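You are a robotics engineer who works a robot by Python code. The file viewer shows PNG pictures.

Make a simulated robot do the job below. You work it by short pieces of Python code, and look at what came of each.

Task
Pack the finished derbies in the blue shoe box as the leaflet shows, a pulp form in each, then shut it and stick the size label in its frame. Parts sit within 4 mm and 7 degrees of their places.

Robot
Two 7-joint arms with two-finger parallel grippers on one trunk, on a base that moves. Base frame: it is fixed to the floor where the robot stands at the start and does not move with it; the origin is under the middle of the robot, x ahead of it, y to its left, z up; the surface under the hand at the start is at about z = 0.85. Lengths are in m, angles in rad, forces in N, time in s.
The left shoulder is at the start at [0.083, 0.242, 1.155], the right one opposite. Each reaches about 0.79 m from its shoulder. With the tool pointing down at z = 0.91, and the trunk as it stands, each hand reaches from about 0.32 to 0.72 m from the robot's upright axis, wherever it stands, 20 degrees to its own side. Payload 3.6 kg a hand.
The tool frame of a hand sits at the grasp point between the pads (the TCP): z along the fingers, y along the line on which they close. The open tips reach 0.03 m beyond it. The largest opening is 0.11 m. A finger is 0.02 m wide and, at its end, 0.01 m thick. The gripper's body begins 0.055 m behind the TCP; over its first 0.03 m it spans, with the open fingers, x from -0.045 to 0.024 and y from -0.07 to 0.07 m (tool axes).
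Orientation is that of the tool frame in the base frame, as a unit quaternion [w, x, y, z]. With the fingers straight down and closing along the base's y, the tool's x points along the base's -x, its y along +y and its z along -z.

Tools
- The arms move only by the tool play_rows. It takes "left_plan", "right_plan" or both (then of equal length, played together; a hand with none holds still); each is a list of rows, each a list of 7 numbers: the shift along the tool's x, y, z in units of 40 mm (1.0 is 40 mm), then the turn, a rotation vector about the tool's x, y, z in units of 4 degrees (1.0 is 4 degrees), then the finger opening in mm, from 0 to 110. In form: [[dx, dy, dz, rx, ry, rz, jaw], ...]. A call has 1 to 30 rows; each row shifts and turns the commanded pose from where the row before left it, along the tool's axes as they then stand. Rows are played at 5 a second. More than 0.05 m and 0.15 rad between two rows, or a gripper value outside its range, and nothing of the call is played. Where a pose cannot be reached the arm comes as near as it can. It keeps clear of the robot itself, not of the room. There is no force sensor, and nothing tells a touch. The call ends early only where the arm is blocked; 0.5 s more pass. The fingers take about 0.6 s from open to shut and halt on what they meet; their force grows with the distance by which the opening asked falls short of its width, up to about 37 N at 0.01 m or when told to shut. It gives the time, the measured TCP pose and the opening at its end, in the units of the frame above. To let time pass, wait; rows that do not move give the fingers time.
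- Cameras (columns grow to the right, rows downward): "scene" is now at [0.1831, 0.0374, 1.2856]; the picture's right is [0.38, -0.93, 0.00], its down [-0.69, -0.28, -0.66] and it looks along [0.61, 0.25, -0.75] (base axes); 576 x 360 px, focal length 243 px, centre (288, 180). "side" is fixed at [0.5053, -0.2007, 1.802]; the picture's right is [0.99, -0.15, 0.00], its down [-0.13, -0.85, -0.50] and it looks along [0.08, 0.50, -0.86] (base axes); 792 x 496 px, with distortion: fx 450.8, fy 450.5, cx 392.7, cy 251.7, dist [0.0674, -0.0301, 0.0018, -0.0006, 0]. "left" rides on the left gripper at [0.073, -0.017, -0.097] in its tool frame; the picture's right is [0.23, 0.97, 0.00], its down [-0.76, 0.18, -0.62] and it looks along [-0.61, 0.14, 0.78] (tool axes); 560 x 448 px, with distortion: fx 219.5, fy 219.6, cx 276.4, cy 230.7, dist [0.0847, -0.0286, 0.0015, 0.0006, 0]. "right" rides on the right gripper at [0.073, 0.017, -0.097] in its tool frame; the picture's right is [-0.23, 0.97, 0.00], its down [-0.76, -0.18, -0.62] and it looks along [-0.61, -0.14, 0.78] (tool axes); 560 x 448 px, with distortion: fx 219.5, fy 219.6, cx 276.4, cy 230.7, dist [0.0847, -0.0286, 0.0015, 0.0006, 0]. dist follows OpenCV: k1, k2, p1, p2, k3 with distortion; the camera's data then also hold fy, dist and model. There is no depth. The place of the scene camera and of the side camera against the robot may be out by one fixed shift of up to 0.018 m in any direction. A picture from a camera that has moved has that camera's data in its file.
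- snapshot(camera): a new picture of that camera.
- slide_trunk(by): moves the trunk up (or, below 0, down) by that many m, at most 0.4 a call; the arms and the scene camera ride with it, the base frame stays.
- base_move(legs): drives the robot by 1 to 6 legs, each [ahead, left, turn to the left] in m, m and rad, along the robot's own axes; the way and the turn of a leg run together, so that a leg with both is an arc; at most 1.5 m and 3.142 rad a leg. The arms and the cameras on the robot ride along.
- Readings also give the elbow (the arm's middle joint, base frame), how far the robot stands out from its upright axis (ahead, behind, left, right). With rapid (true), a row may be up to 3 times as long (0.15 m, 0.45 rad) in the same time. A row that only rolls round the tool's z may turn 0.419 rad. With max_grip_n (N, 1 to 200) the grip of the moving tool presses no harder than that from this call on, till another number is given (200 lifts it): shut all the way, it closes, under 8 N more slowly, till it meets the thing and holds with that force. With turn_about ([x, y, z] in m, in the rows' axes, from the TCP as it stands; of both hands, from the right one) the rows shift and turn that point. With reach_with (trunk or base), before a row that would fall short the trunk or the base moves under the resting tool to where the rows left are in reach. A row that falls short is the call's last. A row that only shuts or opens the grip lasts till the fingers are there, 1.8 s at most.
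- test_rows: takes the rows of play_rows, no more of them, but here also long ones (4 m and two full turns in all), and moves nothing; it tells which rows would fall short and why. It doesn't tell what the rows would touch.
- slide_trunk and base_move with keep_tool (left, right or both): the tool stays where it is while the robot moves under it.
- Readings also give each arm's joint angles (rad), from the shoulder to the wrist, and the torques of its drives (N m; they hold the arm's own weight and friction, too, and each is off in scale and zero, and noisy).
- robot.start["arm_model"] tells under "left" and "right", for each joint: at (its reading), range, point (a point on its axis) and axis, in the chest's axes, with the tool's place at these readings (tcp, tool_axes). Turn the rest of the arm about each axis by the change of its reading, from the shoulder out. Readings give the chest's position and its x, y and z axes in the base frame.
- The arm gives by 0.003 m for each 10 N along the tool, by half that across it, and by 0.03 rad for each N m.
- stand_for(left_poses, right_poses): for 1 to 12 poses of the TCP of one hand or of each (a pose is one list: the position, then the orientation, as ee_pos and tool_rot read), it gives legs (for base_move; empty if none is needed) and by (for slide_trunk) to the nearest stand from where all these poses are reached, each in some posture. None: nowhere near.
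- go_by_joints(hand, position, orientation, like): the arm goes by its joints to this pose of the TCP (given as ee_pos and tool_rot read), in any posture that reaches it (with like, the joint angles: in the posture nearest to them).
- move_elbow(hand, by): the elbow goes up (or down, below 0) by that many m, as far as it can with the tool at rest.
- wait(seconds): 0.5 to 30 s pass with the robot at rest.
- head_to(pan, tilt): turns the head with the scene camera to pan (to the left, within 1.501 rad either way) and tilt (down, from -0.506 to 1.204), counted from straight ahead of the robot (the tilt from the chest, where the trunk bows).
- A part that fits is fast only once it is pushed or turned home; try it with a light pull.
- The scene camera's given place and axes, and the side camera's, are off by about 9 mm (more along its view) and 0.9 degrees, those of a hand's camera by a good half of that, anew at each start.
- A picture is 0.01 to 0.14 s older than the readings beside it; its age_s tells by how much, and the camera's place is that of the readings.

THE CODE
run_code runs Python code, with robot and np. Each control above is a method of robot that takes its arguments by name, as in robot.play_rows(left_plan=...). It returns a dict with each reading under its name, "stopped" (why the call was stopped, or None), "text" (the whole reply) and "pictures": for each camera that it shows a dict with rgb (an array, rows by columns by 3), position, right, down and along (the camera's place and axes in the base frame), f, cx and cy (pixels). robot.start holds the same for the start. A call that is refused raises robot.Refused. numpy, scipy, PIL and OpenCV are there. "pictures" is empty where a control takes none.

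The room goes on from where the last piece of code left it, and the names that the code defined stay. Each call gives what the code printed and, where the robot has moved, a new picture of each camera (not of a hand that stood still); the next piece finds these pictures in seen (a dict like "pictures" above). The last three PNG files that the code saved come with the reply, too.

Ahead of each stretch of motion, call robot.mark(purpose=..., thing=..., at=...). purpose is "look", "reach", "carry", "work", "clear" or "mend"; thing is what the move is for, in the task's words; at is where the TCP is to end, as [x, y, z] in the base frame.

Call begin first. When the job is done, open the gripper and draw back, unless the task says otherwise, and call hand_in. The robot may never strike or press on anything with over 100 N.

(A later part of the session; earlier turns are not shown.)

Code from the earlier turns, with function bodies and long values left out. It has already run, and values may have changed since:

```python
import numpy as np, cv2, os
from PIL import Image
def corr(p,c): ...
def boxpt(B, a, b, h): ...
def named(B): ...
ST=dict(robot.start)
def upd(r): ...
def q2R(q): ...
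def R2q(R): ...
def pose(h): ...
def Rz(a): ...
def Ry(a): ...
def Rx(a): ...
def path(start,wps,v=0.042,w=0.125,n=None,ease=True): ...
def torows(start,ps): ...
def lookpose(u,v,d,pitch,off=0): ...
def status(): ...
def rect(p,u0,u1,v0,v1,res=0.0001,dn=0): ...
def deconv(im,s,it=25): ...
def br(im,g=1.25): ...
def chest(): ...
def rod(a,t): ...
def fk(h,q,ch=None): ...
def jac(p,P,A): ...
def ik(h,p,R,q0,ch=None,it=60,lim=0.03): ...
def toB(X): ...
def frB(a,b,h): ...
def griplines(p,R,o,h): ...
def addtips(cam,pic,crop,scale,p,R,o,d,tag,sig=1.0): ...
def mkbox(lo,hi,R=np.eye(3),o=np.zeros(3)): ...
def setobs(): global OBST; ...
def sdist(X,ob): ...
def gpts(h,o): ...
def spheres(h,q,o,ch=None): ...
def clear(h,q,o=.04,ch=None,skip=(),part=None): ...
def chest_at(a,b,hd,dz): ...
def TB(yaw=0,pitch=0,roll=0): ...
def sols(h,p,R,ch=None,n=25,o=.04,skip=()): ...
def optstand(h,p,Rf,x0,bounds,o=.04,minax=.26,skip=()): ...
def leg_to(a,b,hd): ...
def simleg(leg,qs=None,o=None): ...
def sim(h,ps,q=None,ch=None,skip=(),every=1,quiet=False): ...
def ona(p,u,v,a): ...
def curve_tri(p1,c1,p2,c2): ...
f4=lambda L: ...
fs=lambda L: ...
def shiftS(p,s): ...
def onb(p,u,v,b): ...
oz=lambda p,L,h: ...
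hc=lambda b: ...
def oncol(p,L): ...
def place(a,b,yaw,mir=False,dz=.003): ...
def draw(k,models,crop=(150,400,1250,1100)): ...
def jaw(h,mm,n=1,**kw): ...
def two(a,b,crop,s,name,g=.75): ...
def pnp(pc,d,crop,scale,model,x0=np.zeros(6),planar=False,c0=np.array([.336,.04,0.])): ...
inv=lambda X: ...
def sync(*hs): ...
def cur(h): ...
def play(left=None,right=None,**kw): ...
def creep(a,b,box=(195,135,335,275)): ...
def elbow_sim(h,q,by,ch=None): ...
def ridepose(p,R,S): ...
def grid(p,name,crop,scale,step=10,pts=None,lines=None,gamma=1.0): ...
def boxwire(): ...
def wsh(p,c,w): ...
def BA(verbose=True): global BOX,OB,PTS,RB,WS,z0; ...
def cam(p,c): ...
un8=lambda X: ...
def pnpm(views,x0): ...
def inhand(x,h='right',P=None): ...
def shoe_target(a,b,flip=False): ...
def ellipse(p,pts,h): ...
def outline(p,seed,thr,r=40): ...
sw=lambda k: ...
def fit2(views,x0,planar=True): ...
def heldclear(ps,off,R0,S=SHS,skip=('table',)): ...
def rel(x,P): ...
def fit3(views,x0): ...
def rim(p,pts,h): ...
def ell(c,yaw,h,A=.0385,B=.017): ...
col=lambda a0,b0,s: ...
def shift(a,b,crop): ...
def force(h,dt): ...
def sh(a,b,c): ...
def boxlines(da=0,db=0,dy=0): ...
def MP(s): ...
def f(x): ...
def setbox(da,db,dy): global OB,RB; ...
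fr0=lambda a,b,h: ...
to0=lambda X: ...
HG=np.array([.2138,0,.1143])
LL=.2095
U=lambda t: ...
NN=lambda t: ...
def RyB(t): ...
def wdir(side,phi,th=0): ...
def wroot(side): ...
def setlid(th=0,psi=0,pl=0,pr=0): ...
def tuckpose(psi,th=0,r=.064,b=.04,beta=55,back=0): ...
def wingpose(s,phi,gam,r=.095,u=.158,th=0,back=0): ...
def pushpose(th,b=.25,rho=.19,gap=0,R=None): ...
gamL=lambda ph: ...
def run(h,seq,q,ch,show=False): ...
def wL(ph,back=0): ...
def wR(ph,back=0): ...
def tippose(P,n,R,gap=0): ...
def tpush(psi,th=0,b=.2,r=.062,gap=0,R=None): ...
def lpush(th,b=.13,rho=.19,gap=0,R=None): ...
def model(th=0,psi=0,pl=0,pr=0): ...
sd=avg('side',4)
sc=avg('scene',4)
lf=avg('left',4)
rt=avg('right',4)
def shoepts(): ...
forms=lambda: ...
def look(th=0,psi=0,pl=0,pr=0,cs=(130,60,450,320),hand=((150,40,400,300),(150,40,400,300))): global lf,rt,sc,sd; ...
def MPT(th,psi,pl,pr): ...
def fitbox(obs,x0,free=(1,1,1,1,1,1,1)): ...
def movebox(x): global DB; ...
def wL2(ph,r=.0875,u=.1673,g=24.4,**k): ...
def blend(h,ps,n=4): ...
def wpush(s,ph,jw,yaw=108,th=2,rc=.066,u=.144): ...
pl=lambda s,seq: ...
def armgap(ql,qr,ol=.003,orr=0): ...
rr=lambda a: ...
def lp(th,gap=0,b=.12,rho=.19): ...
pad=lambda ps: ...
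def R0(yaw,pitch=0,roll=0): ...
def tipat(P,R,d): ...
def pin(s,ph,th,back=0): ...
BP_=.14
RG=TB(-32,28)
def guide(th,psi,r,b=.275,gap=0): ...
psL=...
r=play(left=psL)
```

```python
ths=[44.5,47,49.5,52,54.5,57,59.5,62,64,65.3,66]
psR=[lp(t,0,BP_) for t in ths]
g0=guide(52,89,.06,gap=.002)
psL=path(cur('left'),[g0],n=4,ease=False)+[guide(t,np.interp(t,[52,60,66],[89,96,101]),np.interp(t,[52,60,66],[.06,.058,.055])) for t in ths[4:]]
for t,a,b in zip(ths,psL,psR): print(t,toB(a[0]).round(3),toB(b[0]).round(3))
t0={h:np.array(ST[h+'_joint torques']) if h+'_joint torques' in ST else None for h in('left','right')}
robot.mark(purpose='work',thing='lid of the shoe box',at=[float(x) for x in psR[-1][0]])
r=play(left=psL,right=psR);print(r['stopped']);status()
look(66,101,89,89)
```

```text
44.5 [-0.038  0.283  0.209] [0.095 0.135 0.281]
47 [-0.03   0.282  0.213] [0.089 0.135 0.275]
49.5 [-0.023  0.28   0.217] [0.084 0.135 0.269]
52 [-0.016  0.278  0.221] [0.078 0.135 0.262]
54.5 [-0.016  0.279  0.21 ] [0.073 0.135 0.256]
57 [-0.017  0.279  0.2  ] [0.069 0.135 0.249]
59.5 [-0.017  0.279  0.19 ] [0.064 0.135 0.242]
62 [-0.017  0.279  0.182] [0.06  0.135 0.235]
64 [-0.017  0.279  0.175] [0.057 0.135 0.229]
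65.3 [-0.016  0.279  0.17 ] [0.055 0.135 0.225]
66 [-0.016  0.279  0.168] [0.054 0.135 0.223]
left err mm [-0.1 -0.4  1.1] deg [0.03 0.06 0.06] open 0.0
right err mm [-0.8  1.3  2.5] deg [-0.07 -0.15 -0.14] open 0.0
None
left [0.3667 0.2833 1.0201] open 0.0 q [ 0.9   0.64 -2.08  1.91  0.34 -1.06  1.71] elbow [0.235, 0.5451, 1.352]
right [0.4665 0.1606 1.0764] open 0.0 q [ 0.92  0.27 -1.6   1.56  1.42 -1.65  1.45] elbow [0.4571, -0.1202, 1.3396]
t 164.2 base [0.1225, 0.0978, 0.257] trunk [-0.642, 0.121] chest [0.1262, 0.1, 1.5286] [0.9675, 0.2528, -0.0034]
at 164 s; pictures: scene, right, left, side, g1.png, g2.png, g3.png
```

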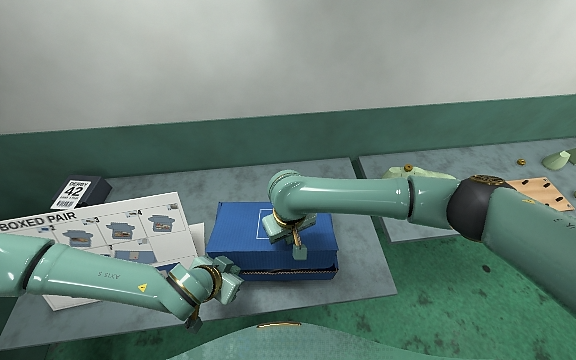

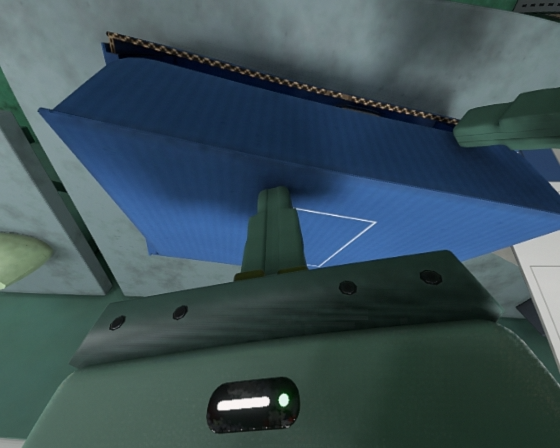

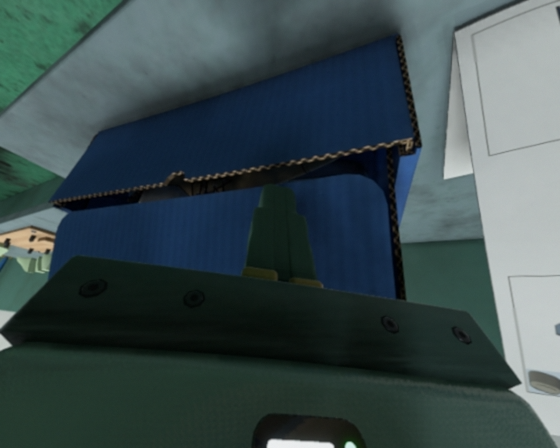

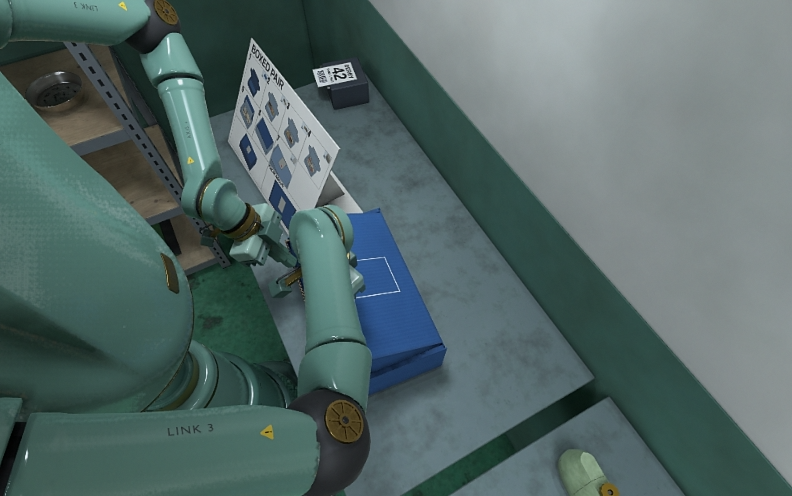

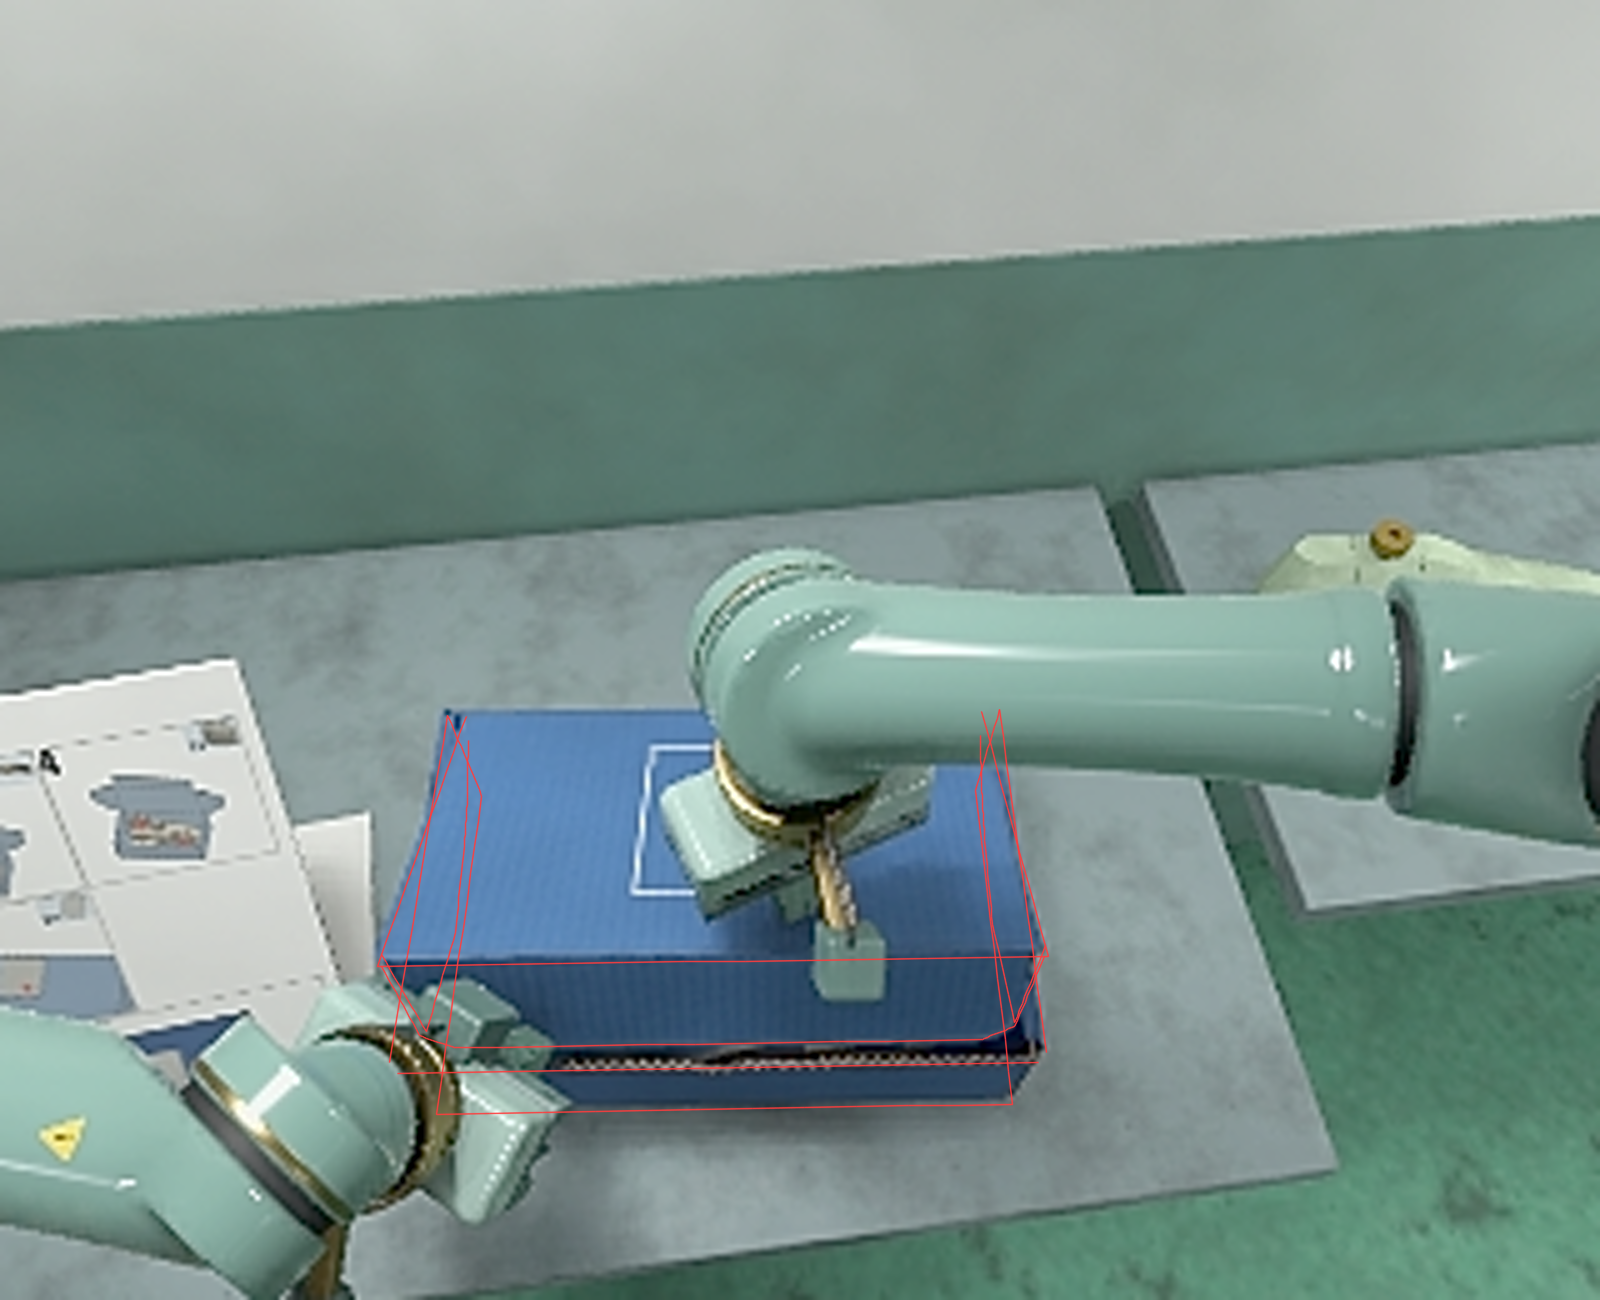

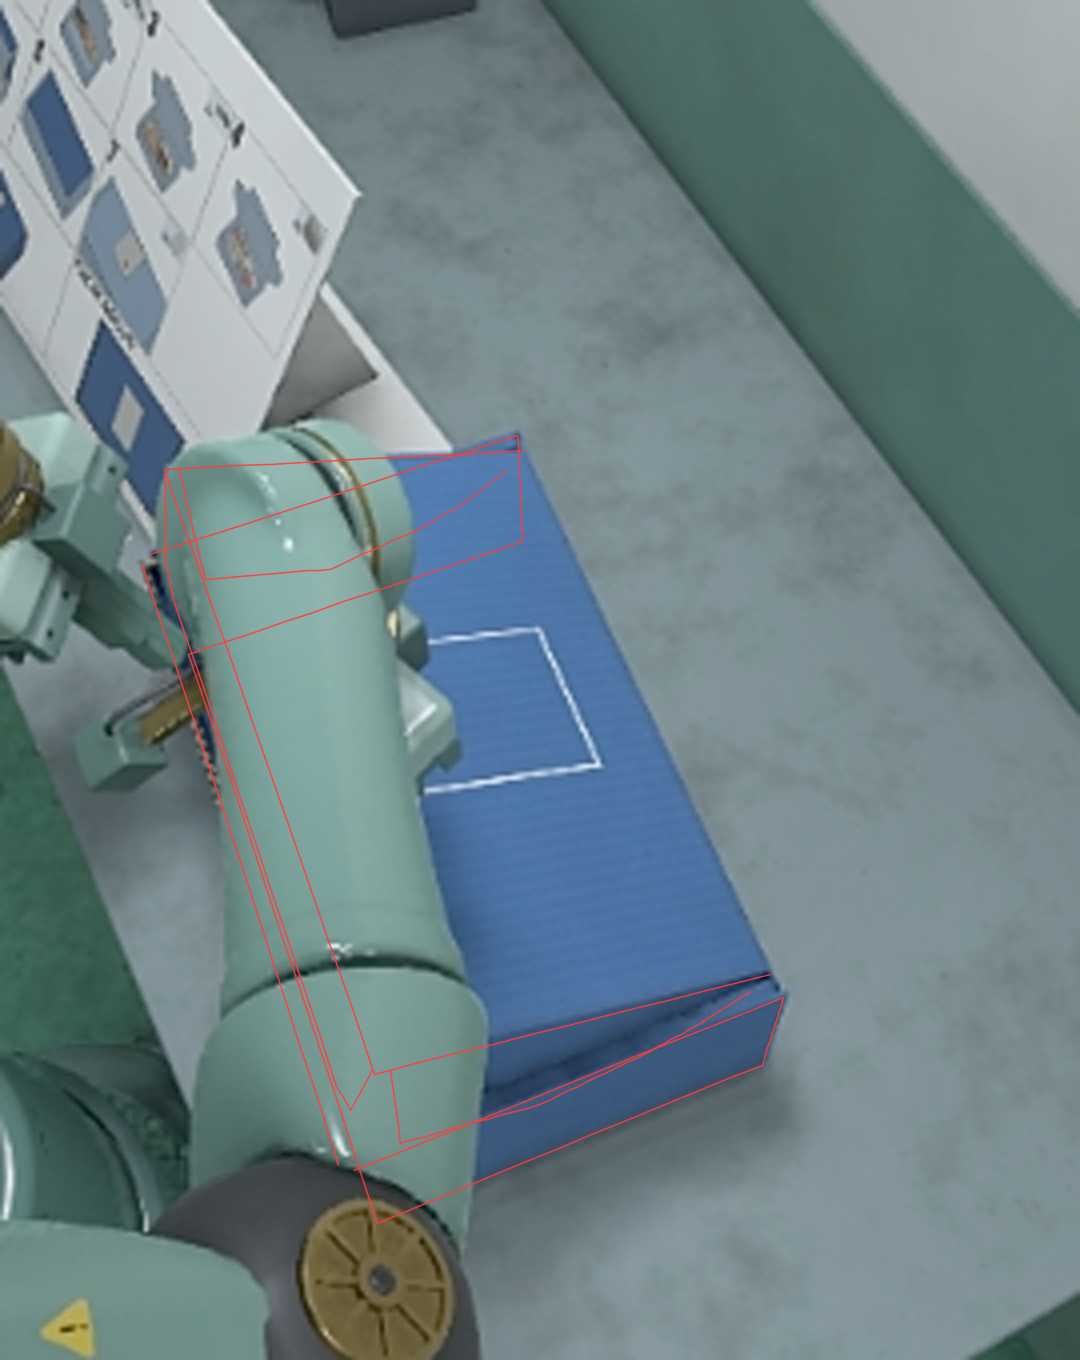

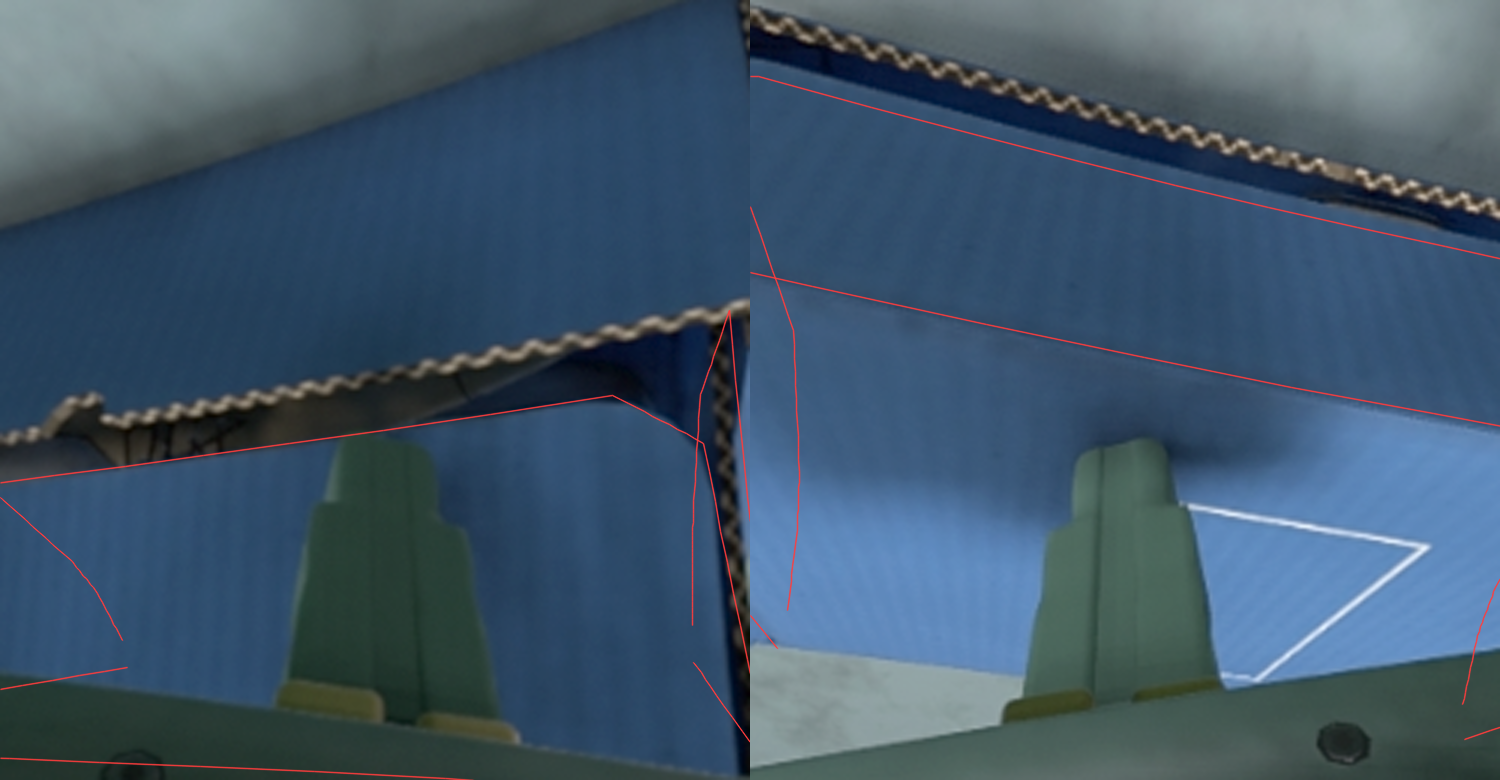

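```python
S=shoepts()
try:
    S=np.vstack(S)
except Exception as e: print(e)
print(S.shape,S.min(0),S.max(0))
for h in np.arange(0,.11,.01):
    m=(S[:,2]>=h)&(S[:,2]<h+.01)
    if m.any(): i=np.argmin(np.where(m,S[:,0],9));print(round(h,2),S[i].round(4))
for th,psi in[(66,101),(68,100),(70,99),(72,98),(75,96),(80,94),(85,92),(90,90)]:
    print(th,psi,(HG+LL*U(th)+.081*U(th+psi)).round(4))
grid(cam(rt,'right'),'g1.png',(80,10,560,160),3,0,gamma=.6)
grid(cam(robot.start['pictures']['side'],'side'),'g2.png',(250,200,470,420),4,0,gamma=.7)
```

```text
(34, 3) [0.4289 0.0635 0.8649] [0.5919 0.361  0.9584]
66 101 [0.0042 0.     0.1206]
68 100 [0.0027 0.     0.1136]
70 99 [0.0015 0.     0.1064]
72 98 [0.0005 0.     0.0993]
75 96 [-0.0012  0.      0.0885]
80 94 [-0.001   0.      0.0701]
85 92 [0.0009 0.     0.0517]
90 90 [0.0043 0.     0.0333]
at 164 s; pictures: g1.png, g2.png
```

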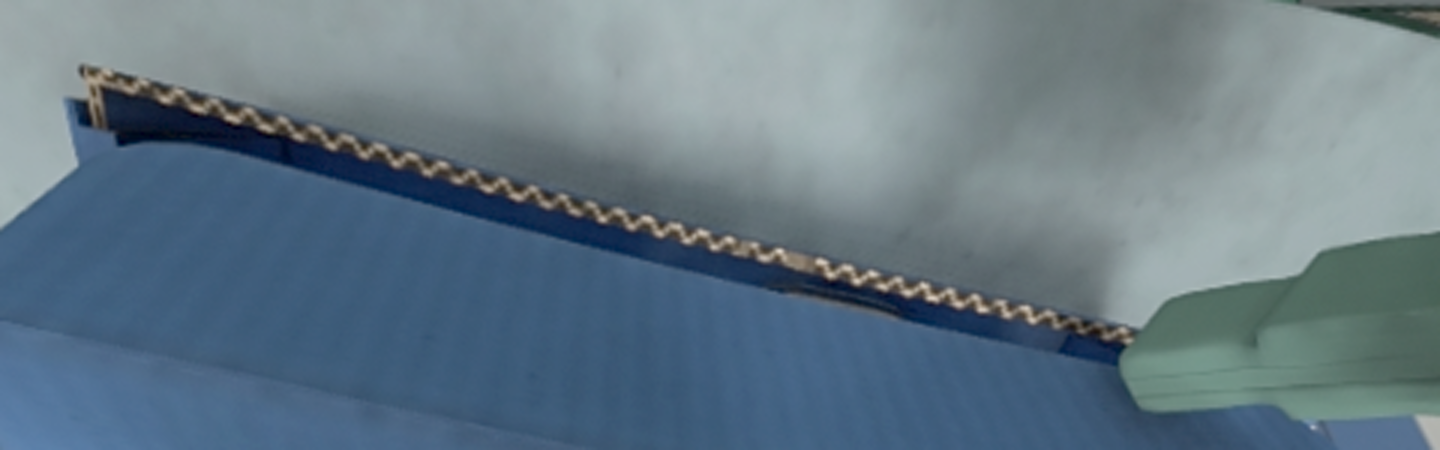

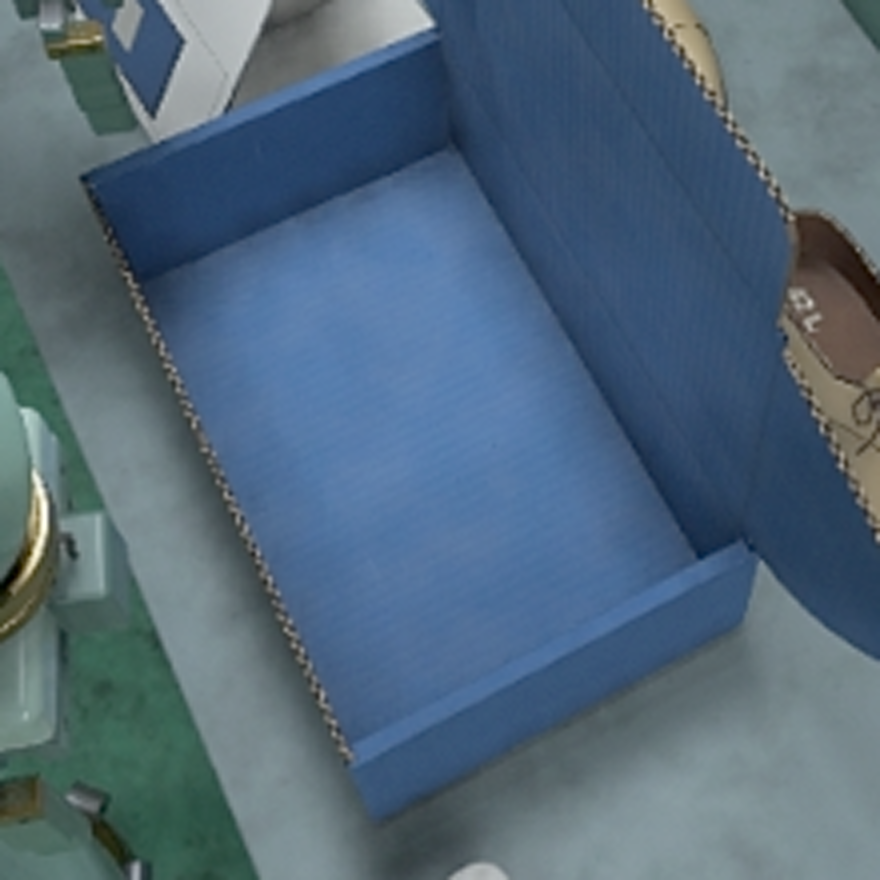

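```python
ths=[67.5,70,72.5,75,77.5,79,80]
psR=[lp(t,0,BP_) for t in ths]
psL=[guide(67.5,101,.054),guide(70,100.5,.05),guide(72.5,99.5,.045)]
endL=(frB(-.065,.305,.19),RG,0)
psL+=path(psL[-1],[endL],n=4)
sim('left',psL,skip=('lid','tuck','wingL','wingL2'))
robot.mark(purpose='work',thing='lid of the shoe box',at=[float(x) for x in psR[-1][0]])
r=play(left=psL,right=psR);print(r['stopped']);status()
look(80,94,89,89,hand=((150,40,450,300),(80,10,480,300)))
```

```text
0 [-0.017  0.279  0.164] [ 0.89  0.63 -2.07  1.89  0.33 -1.05  1.72] e0.000 clr 0.021 wF 23 elb [-0.09  0.56  0.5 ]
1 [-0.018  0.279  0.159] [ 0.88  0.62 -2.08  1.87  0.31 -1.04  1.72] e0.000 clr 0.016 wF 23 elb [-0.09  0.56  0.49]
2 [-0.018  0.279  0.155] [ 0.87  0.61 -2.08  1.86  0.3  -1.03  1.72] e0.000 clr 0.013 wF 23 elb [-0.09  0.56  0.49]
3 [-0.026  0.283  0.161] [ 0.87  0.64 -2.08  1.9   0.3  -1.05  1.73] e0.000 clr 0.022 wF 23 elb [-0.09  0.57  0.49]
4 [-0.042  0.292  0.172] [ 0.86  0.69 -2.09  1.98  0.28 -1.1   1.74] e0.000 clr 0.040 wF 22 elb [-0.1   0.58  0.5 ]
5 [-0.057  0.301  0.184] [ 0.85  0.74 -2.1   2.06  0.26 -1.14  1.76] e0.000 clr 0.059 wF 22 elb [-0.11  0.59  0.5 ]
6 [-0.065  0.305  0.19 ] [ 0.85  0.77 -2.1   2.09  0.25 -1.16  1.76] e0.000 clr 0.069 wF 22 elb [-0.11  0.6   0.51]
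worst (np.float64(0.013122562572267994), 'wF', 23)
left err mm [0.1 2.  0.7] deg [ 0.12 -0.21 -0.03] open 0.0
right err mm [-1.2  1.7  2.5] deg [ 0.04 -0.11 -0.28] open 0.0
None
left [0.3135 0.3004 1.0416] open 0.0 q [ 0.85  0.77 -2.1   2.09  0.24 -1.16  1.76] elbow [0.1959, 0.5727, 1.3574]
right [0.4525 0.1579 1.0322] open 0.0 q [ 0.83  0.24 -1.62  1.46  1.31 -1.54  1.39] elbow [0.4384, -0.1165, 1.3164]
t 166.0 base [0.1225, 0.0978, 0.257] trunk [-0.642, 0.121] chest [0.1258, 0.1004, 1.5292] [0.9675, 0.2529, -0.0036]
at 166 s; pictures: scene, right, left, side, g1.png, g2.png
```

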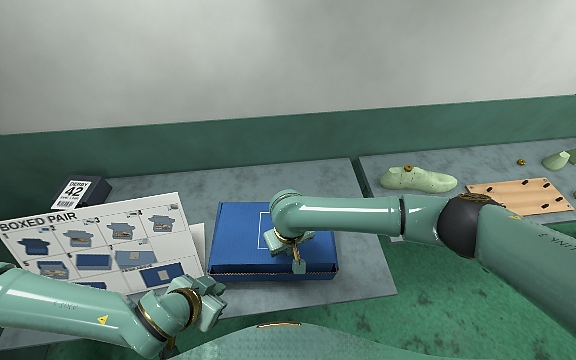

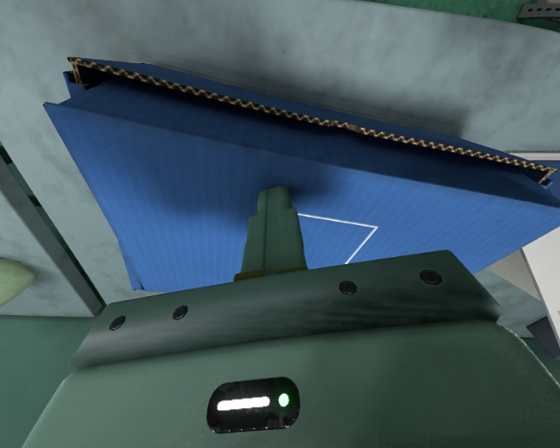

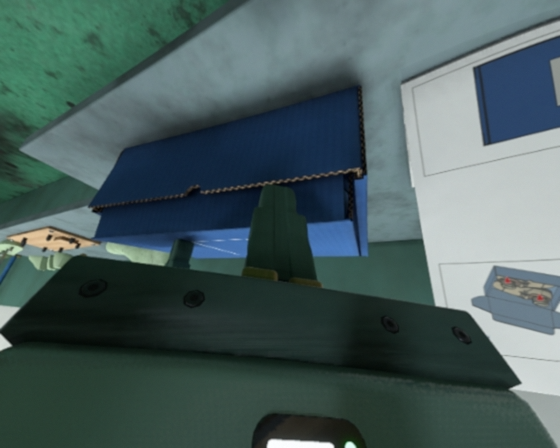

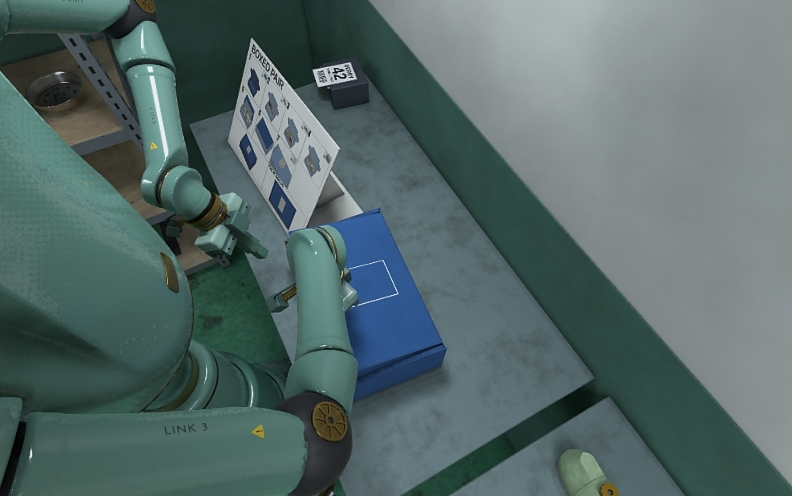

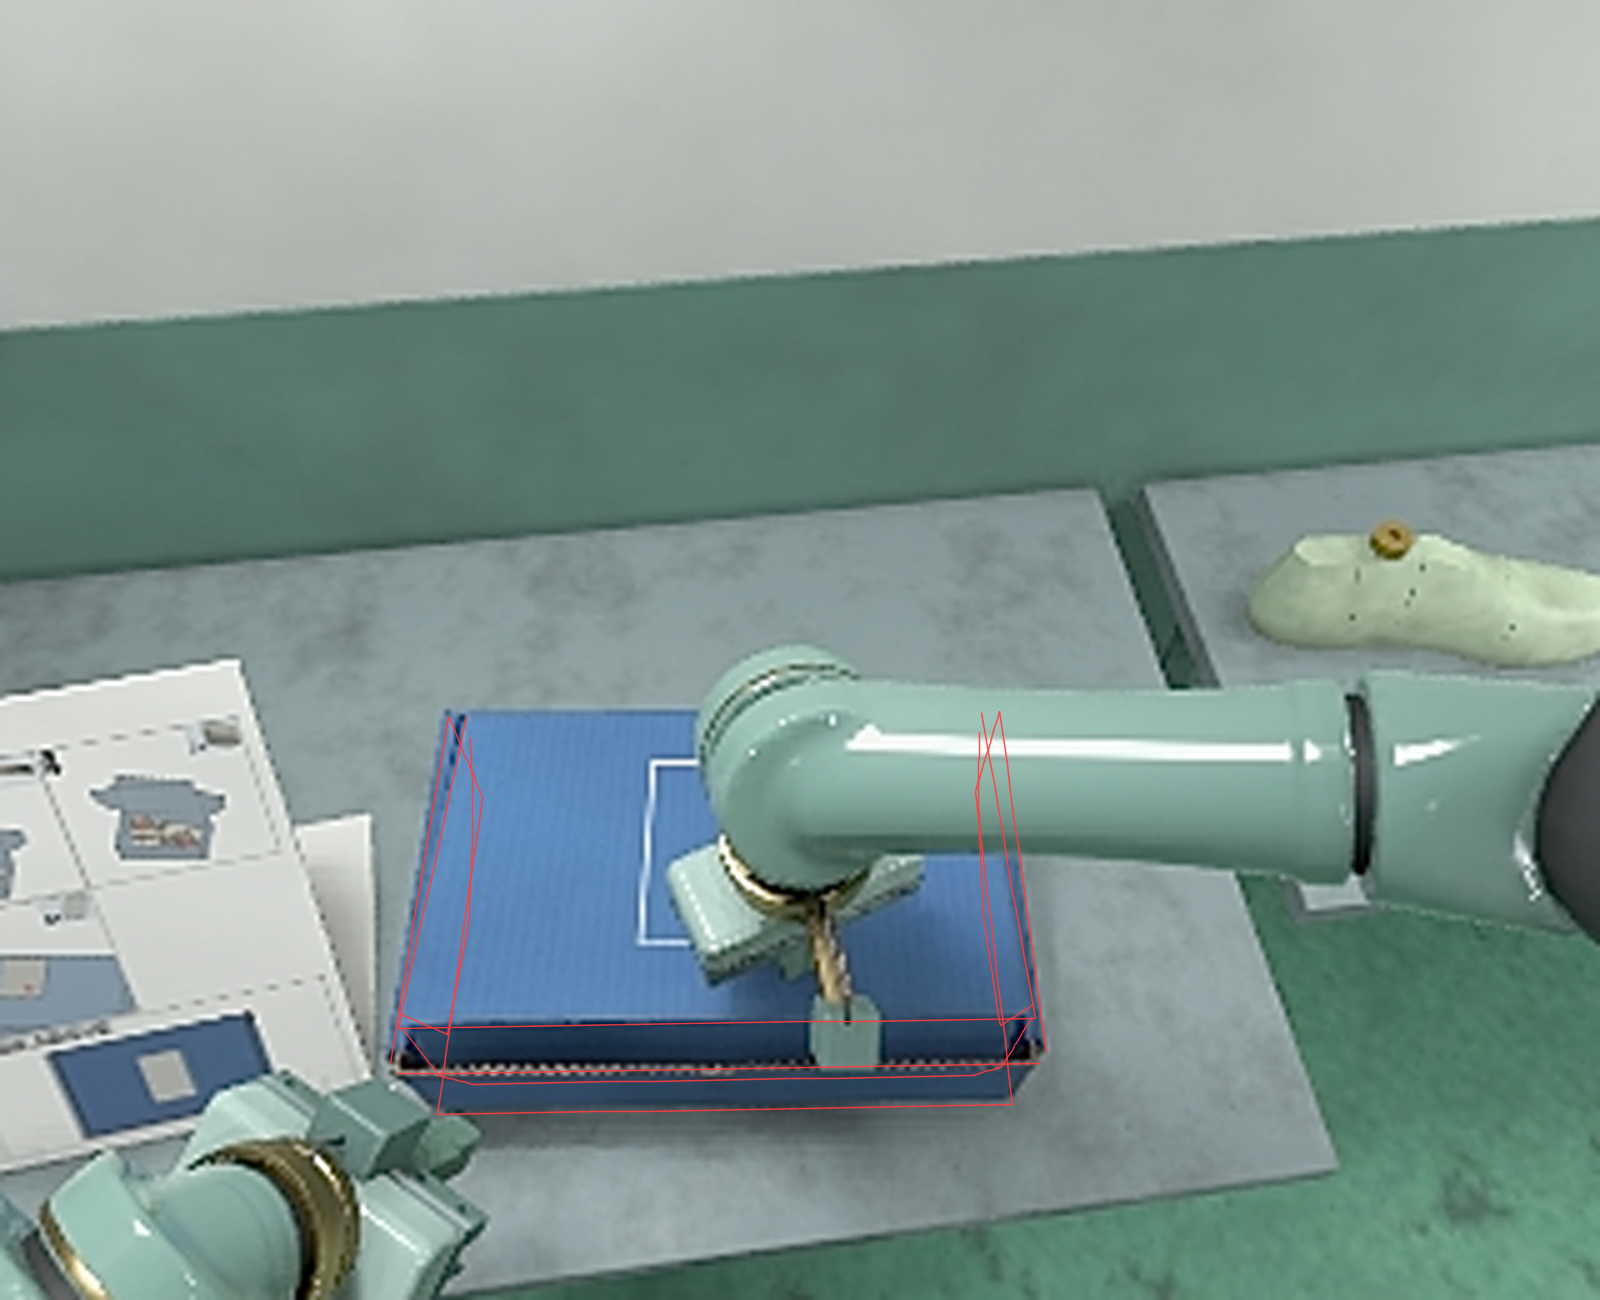

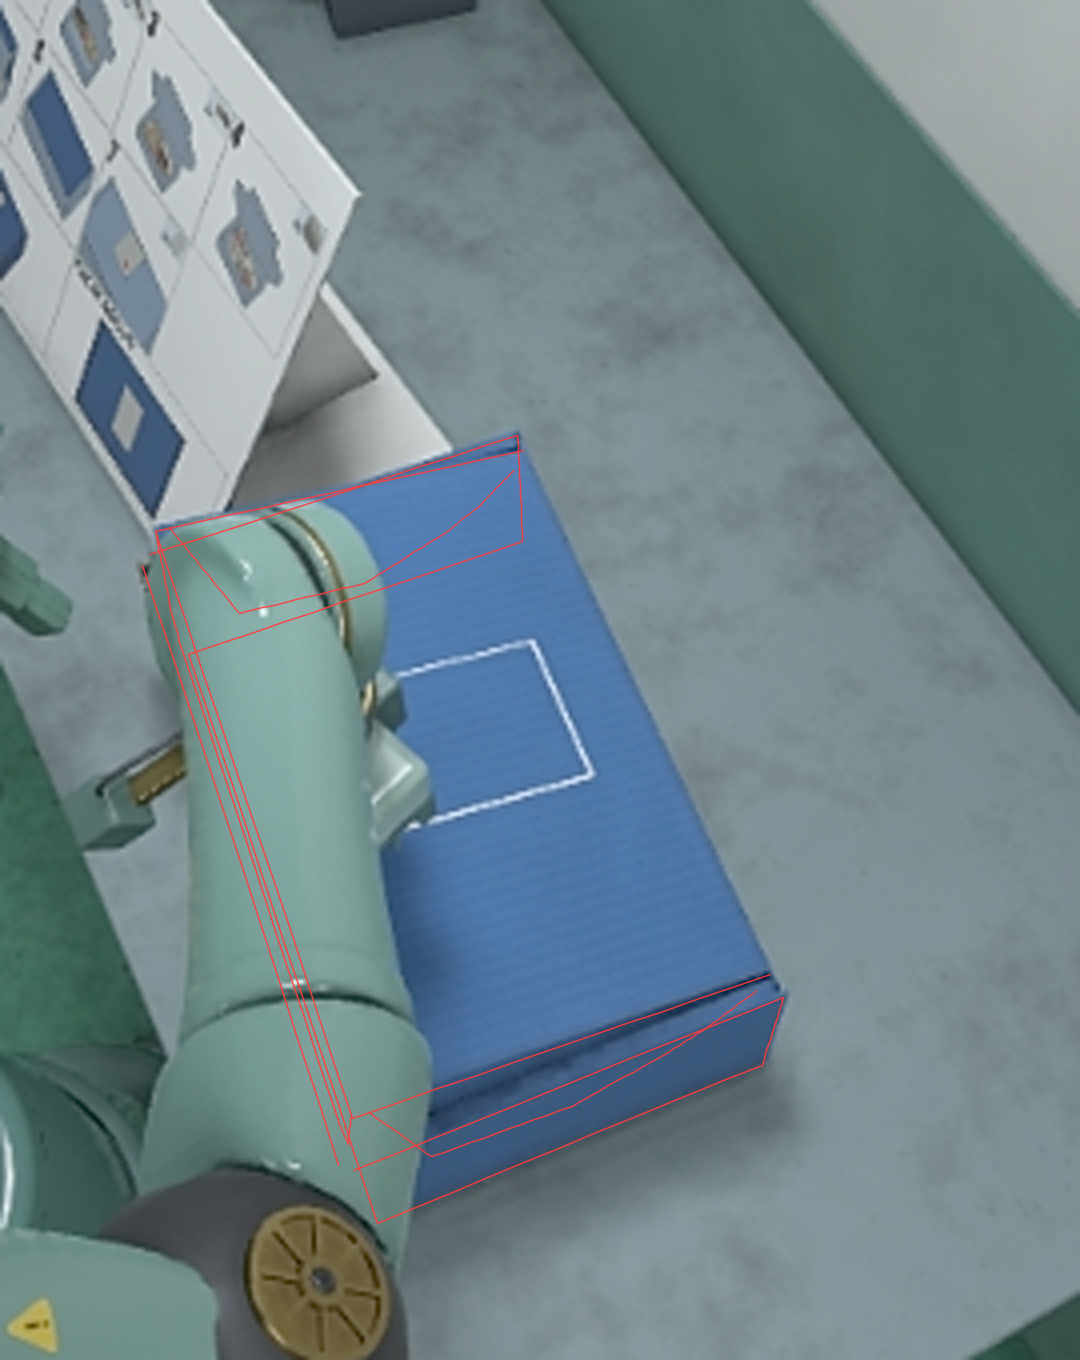

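```python
print([k for k in ST if 'torq' in k])
kT=[k for k in ST if 'torq' in k and 'right' in k][0]
T0=np.array(ST[kT])
ths=[81.5,84,86.5,88.5,90,90.8]
psR=[lp(t,0,BP_) for t in ths]
robot.mark(purpose='work',thing='lid of the shoe box',at=[float(x) for x in psR[-1][0]])
r=play(right=psR);print(r['stopped']);status()
print(force('right',np.array(ST[kT])-T0))
look(90,90,89,89,hand=((80,60,420,300),(20,30,420,300)))
```

```text
['left_joint torques', 'right_joint torques']
right err mm [-0.6  0.9  0.8] deg [ 0.    0.   -0.14] open 0.0
None
left [0.3136 0.3003 1.0416] open 0.0 q [ 0.85  0.77 -2.1   2.09  0.25 -1.16  1.76] elbow [0.1959, 0.5727, 1.3574]
right [0.45   0.1564 0.9949] open 0.0 q [ 0.77  0.2  -1.63  1.33  1.23 -1.44  1.3 ] elbow [0.4192, -0.1065, 1.3069]
t 167.5 base [0.1225, 0.0978, 0.257] trunk [-0.642, 0.121] chest [0.1256, 0.1002, 1.5292] [0.9675, 0.2529, -0.0035]
[ 1.6 -0.  -0.3]
at 168 s; pictures: scene, right, side, g1.png, g2.png
```

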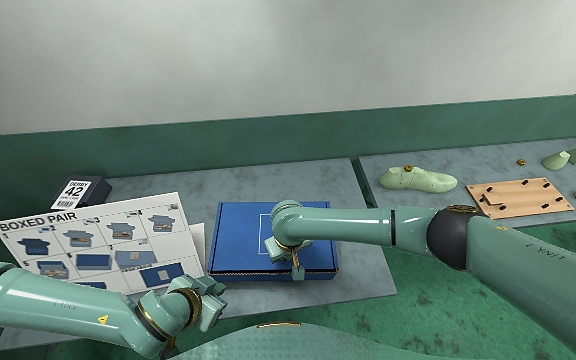

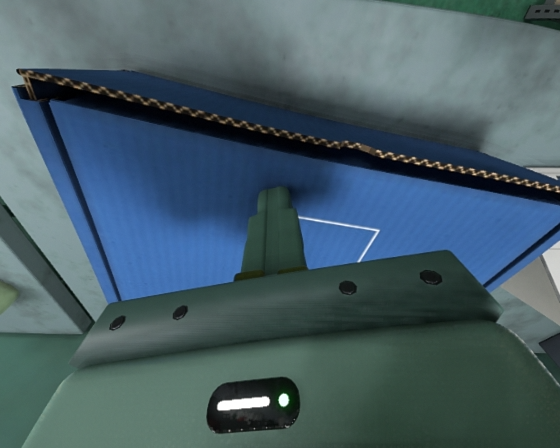

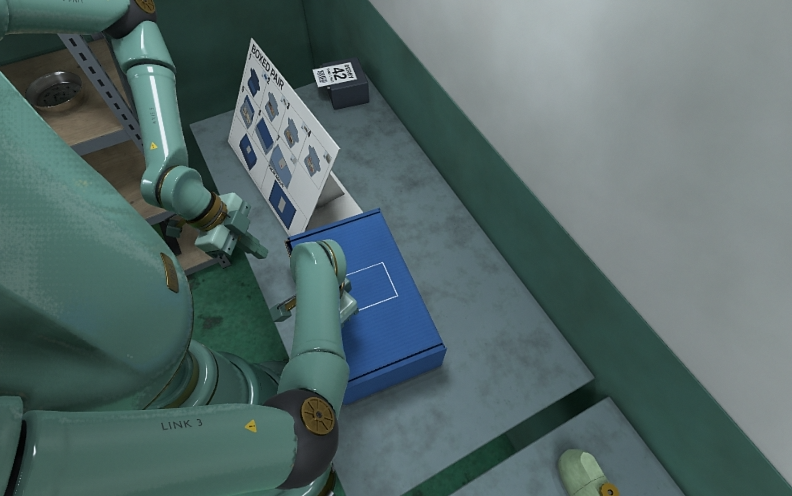

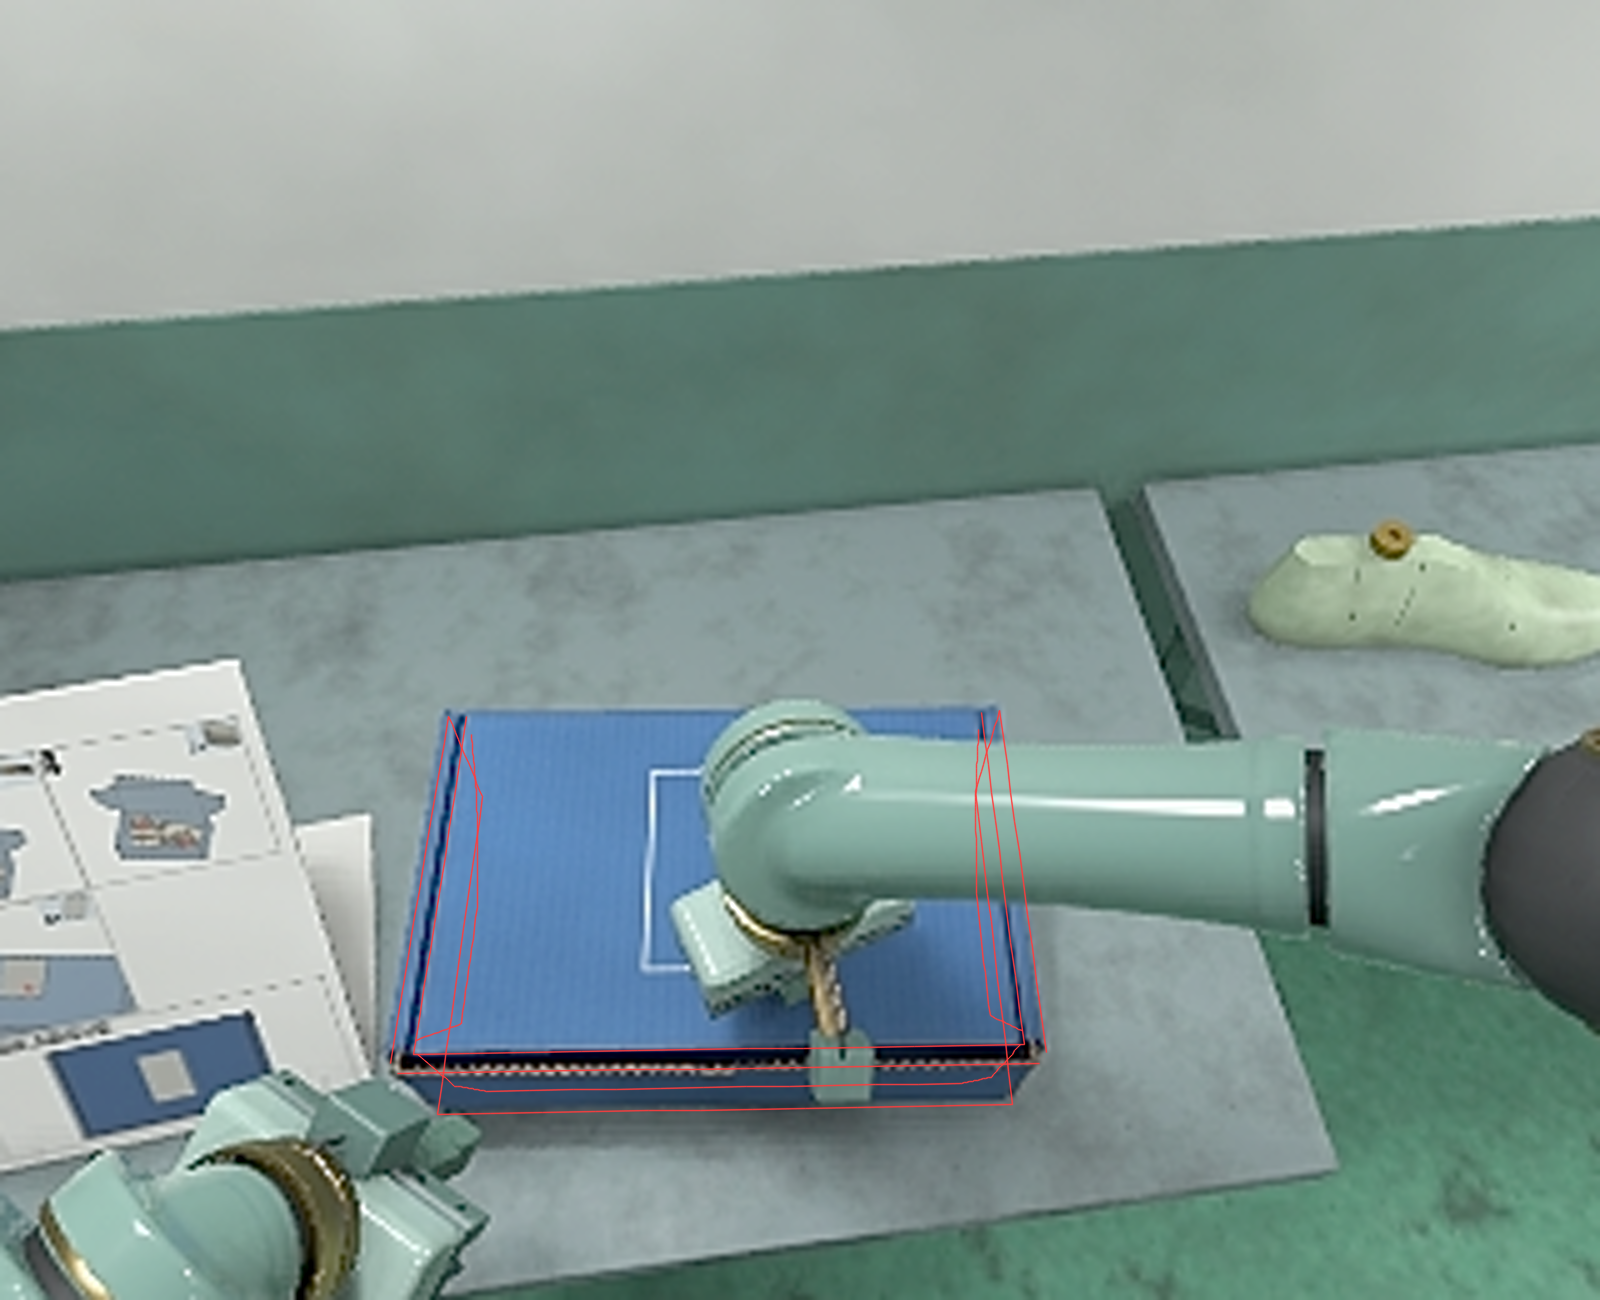

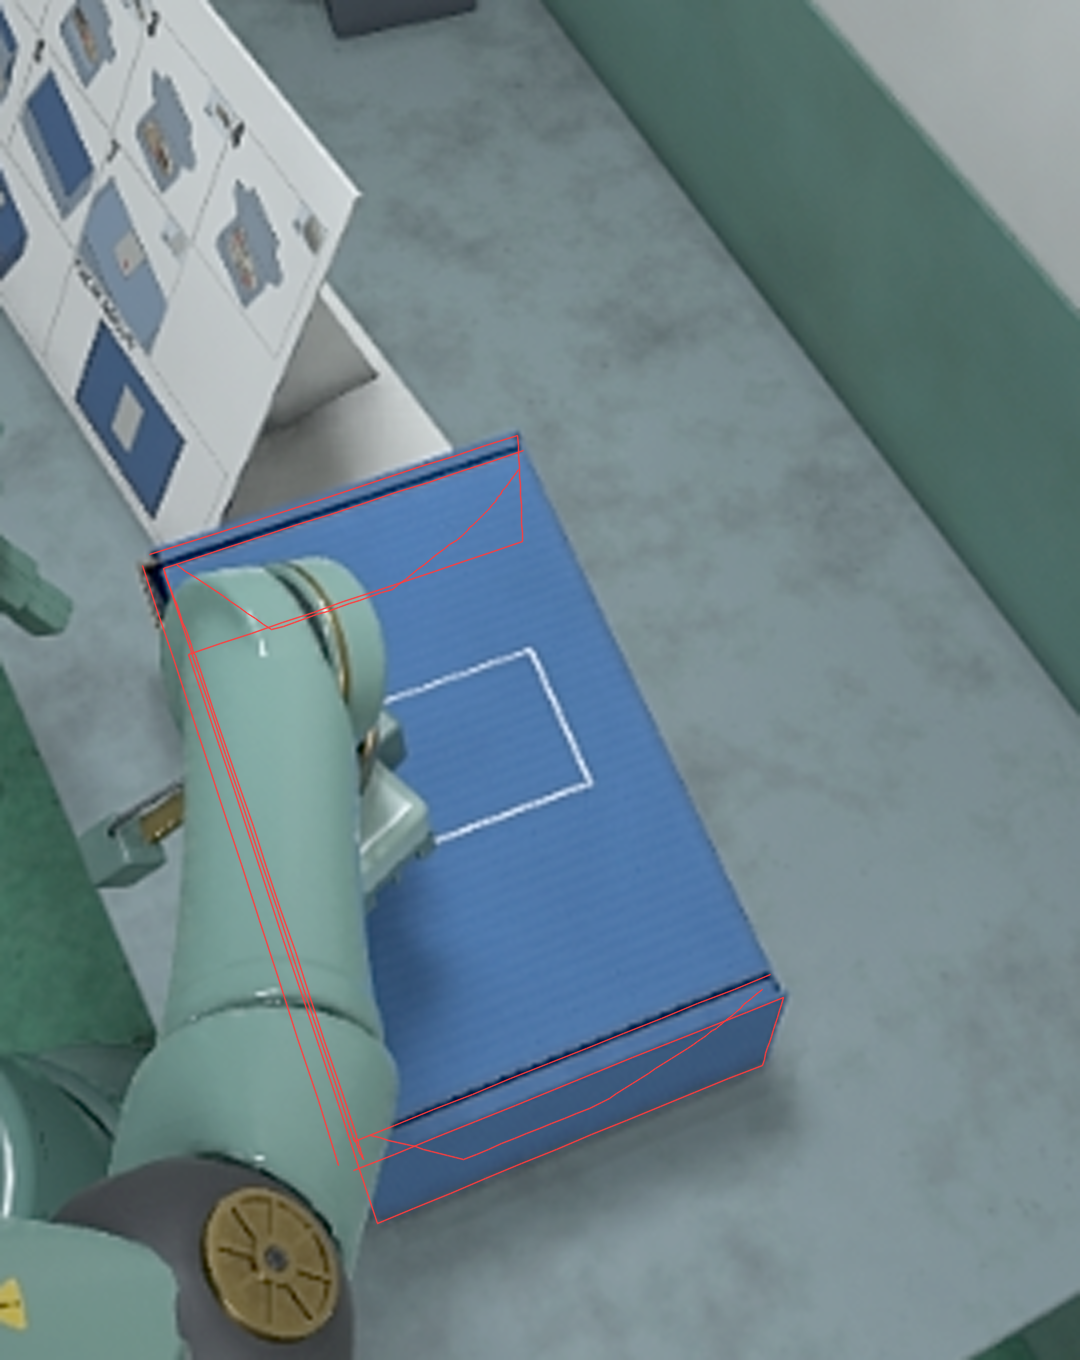

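```python
lfA,sdA,scA=lf,sd,sc
p,R,j=cur('right')
psR=path(cur('right'),[(p+np.array([0,0,.05]),R,0)],n=4)
robot.mark(purpose='clear',thing='lid of the shoe box',at=[float(x) for x in psR[-1][0]])
r=play(right=psR);print(r['stopped']);status()
look(90,90,89,89)
grid(cam(lfA,'left'),'a.png',(80,110,400,280),4,0,gamma=.6);grid(cam(lf,'left'),'b.png',(80,110,400,280),4,0,gamma=.6)
A,B=np.array(Image.open('a.png')),np.array(Image.open('b.png'))
import os;os.remove('a.png');os.remove('b.png')
Image.fromarray(np.vstack([A,B])).save('g3.png')
```

```text
right err mm [-0.4  0.6  1.3] deg [ 0.    0.   -0.28] open 0.0
None
left [0.3138 0.3002 1.0415] open 0.0 q [ 0.85  0.77 -2.1   2.09  0.25 -1.16  1.76] elbow [0.1959, 0.5727, 1.3574]
right [0.4502 0.1561 1.0454] open 0.0 q [ 0.84  0.26 -1.61  1.51  1.33 -1.59  1.43] elbow [0.4417, -0.1168, 1.3196]
t 168.8 base [0.1225, 0.0978, 0.257] trunk [-0.642, 0.121] chest [0.1259, 0.1001, 1.5292] [0.9675, 0.2528, -0.0037]
at 169 s; pictures: scene, right, side, g1.png, g2.png, g3.png
```

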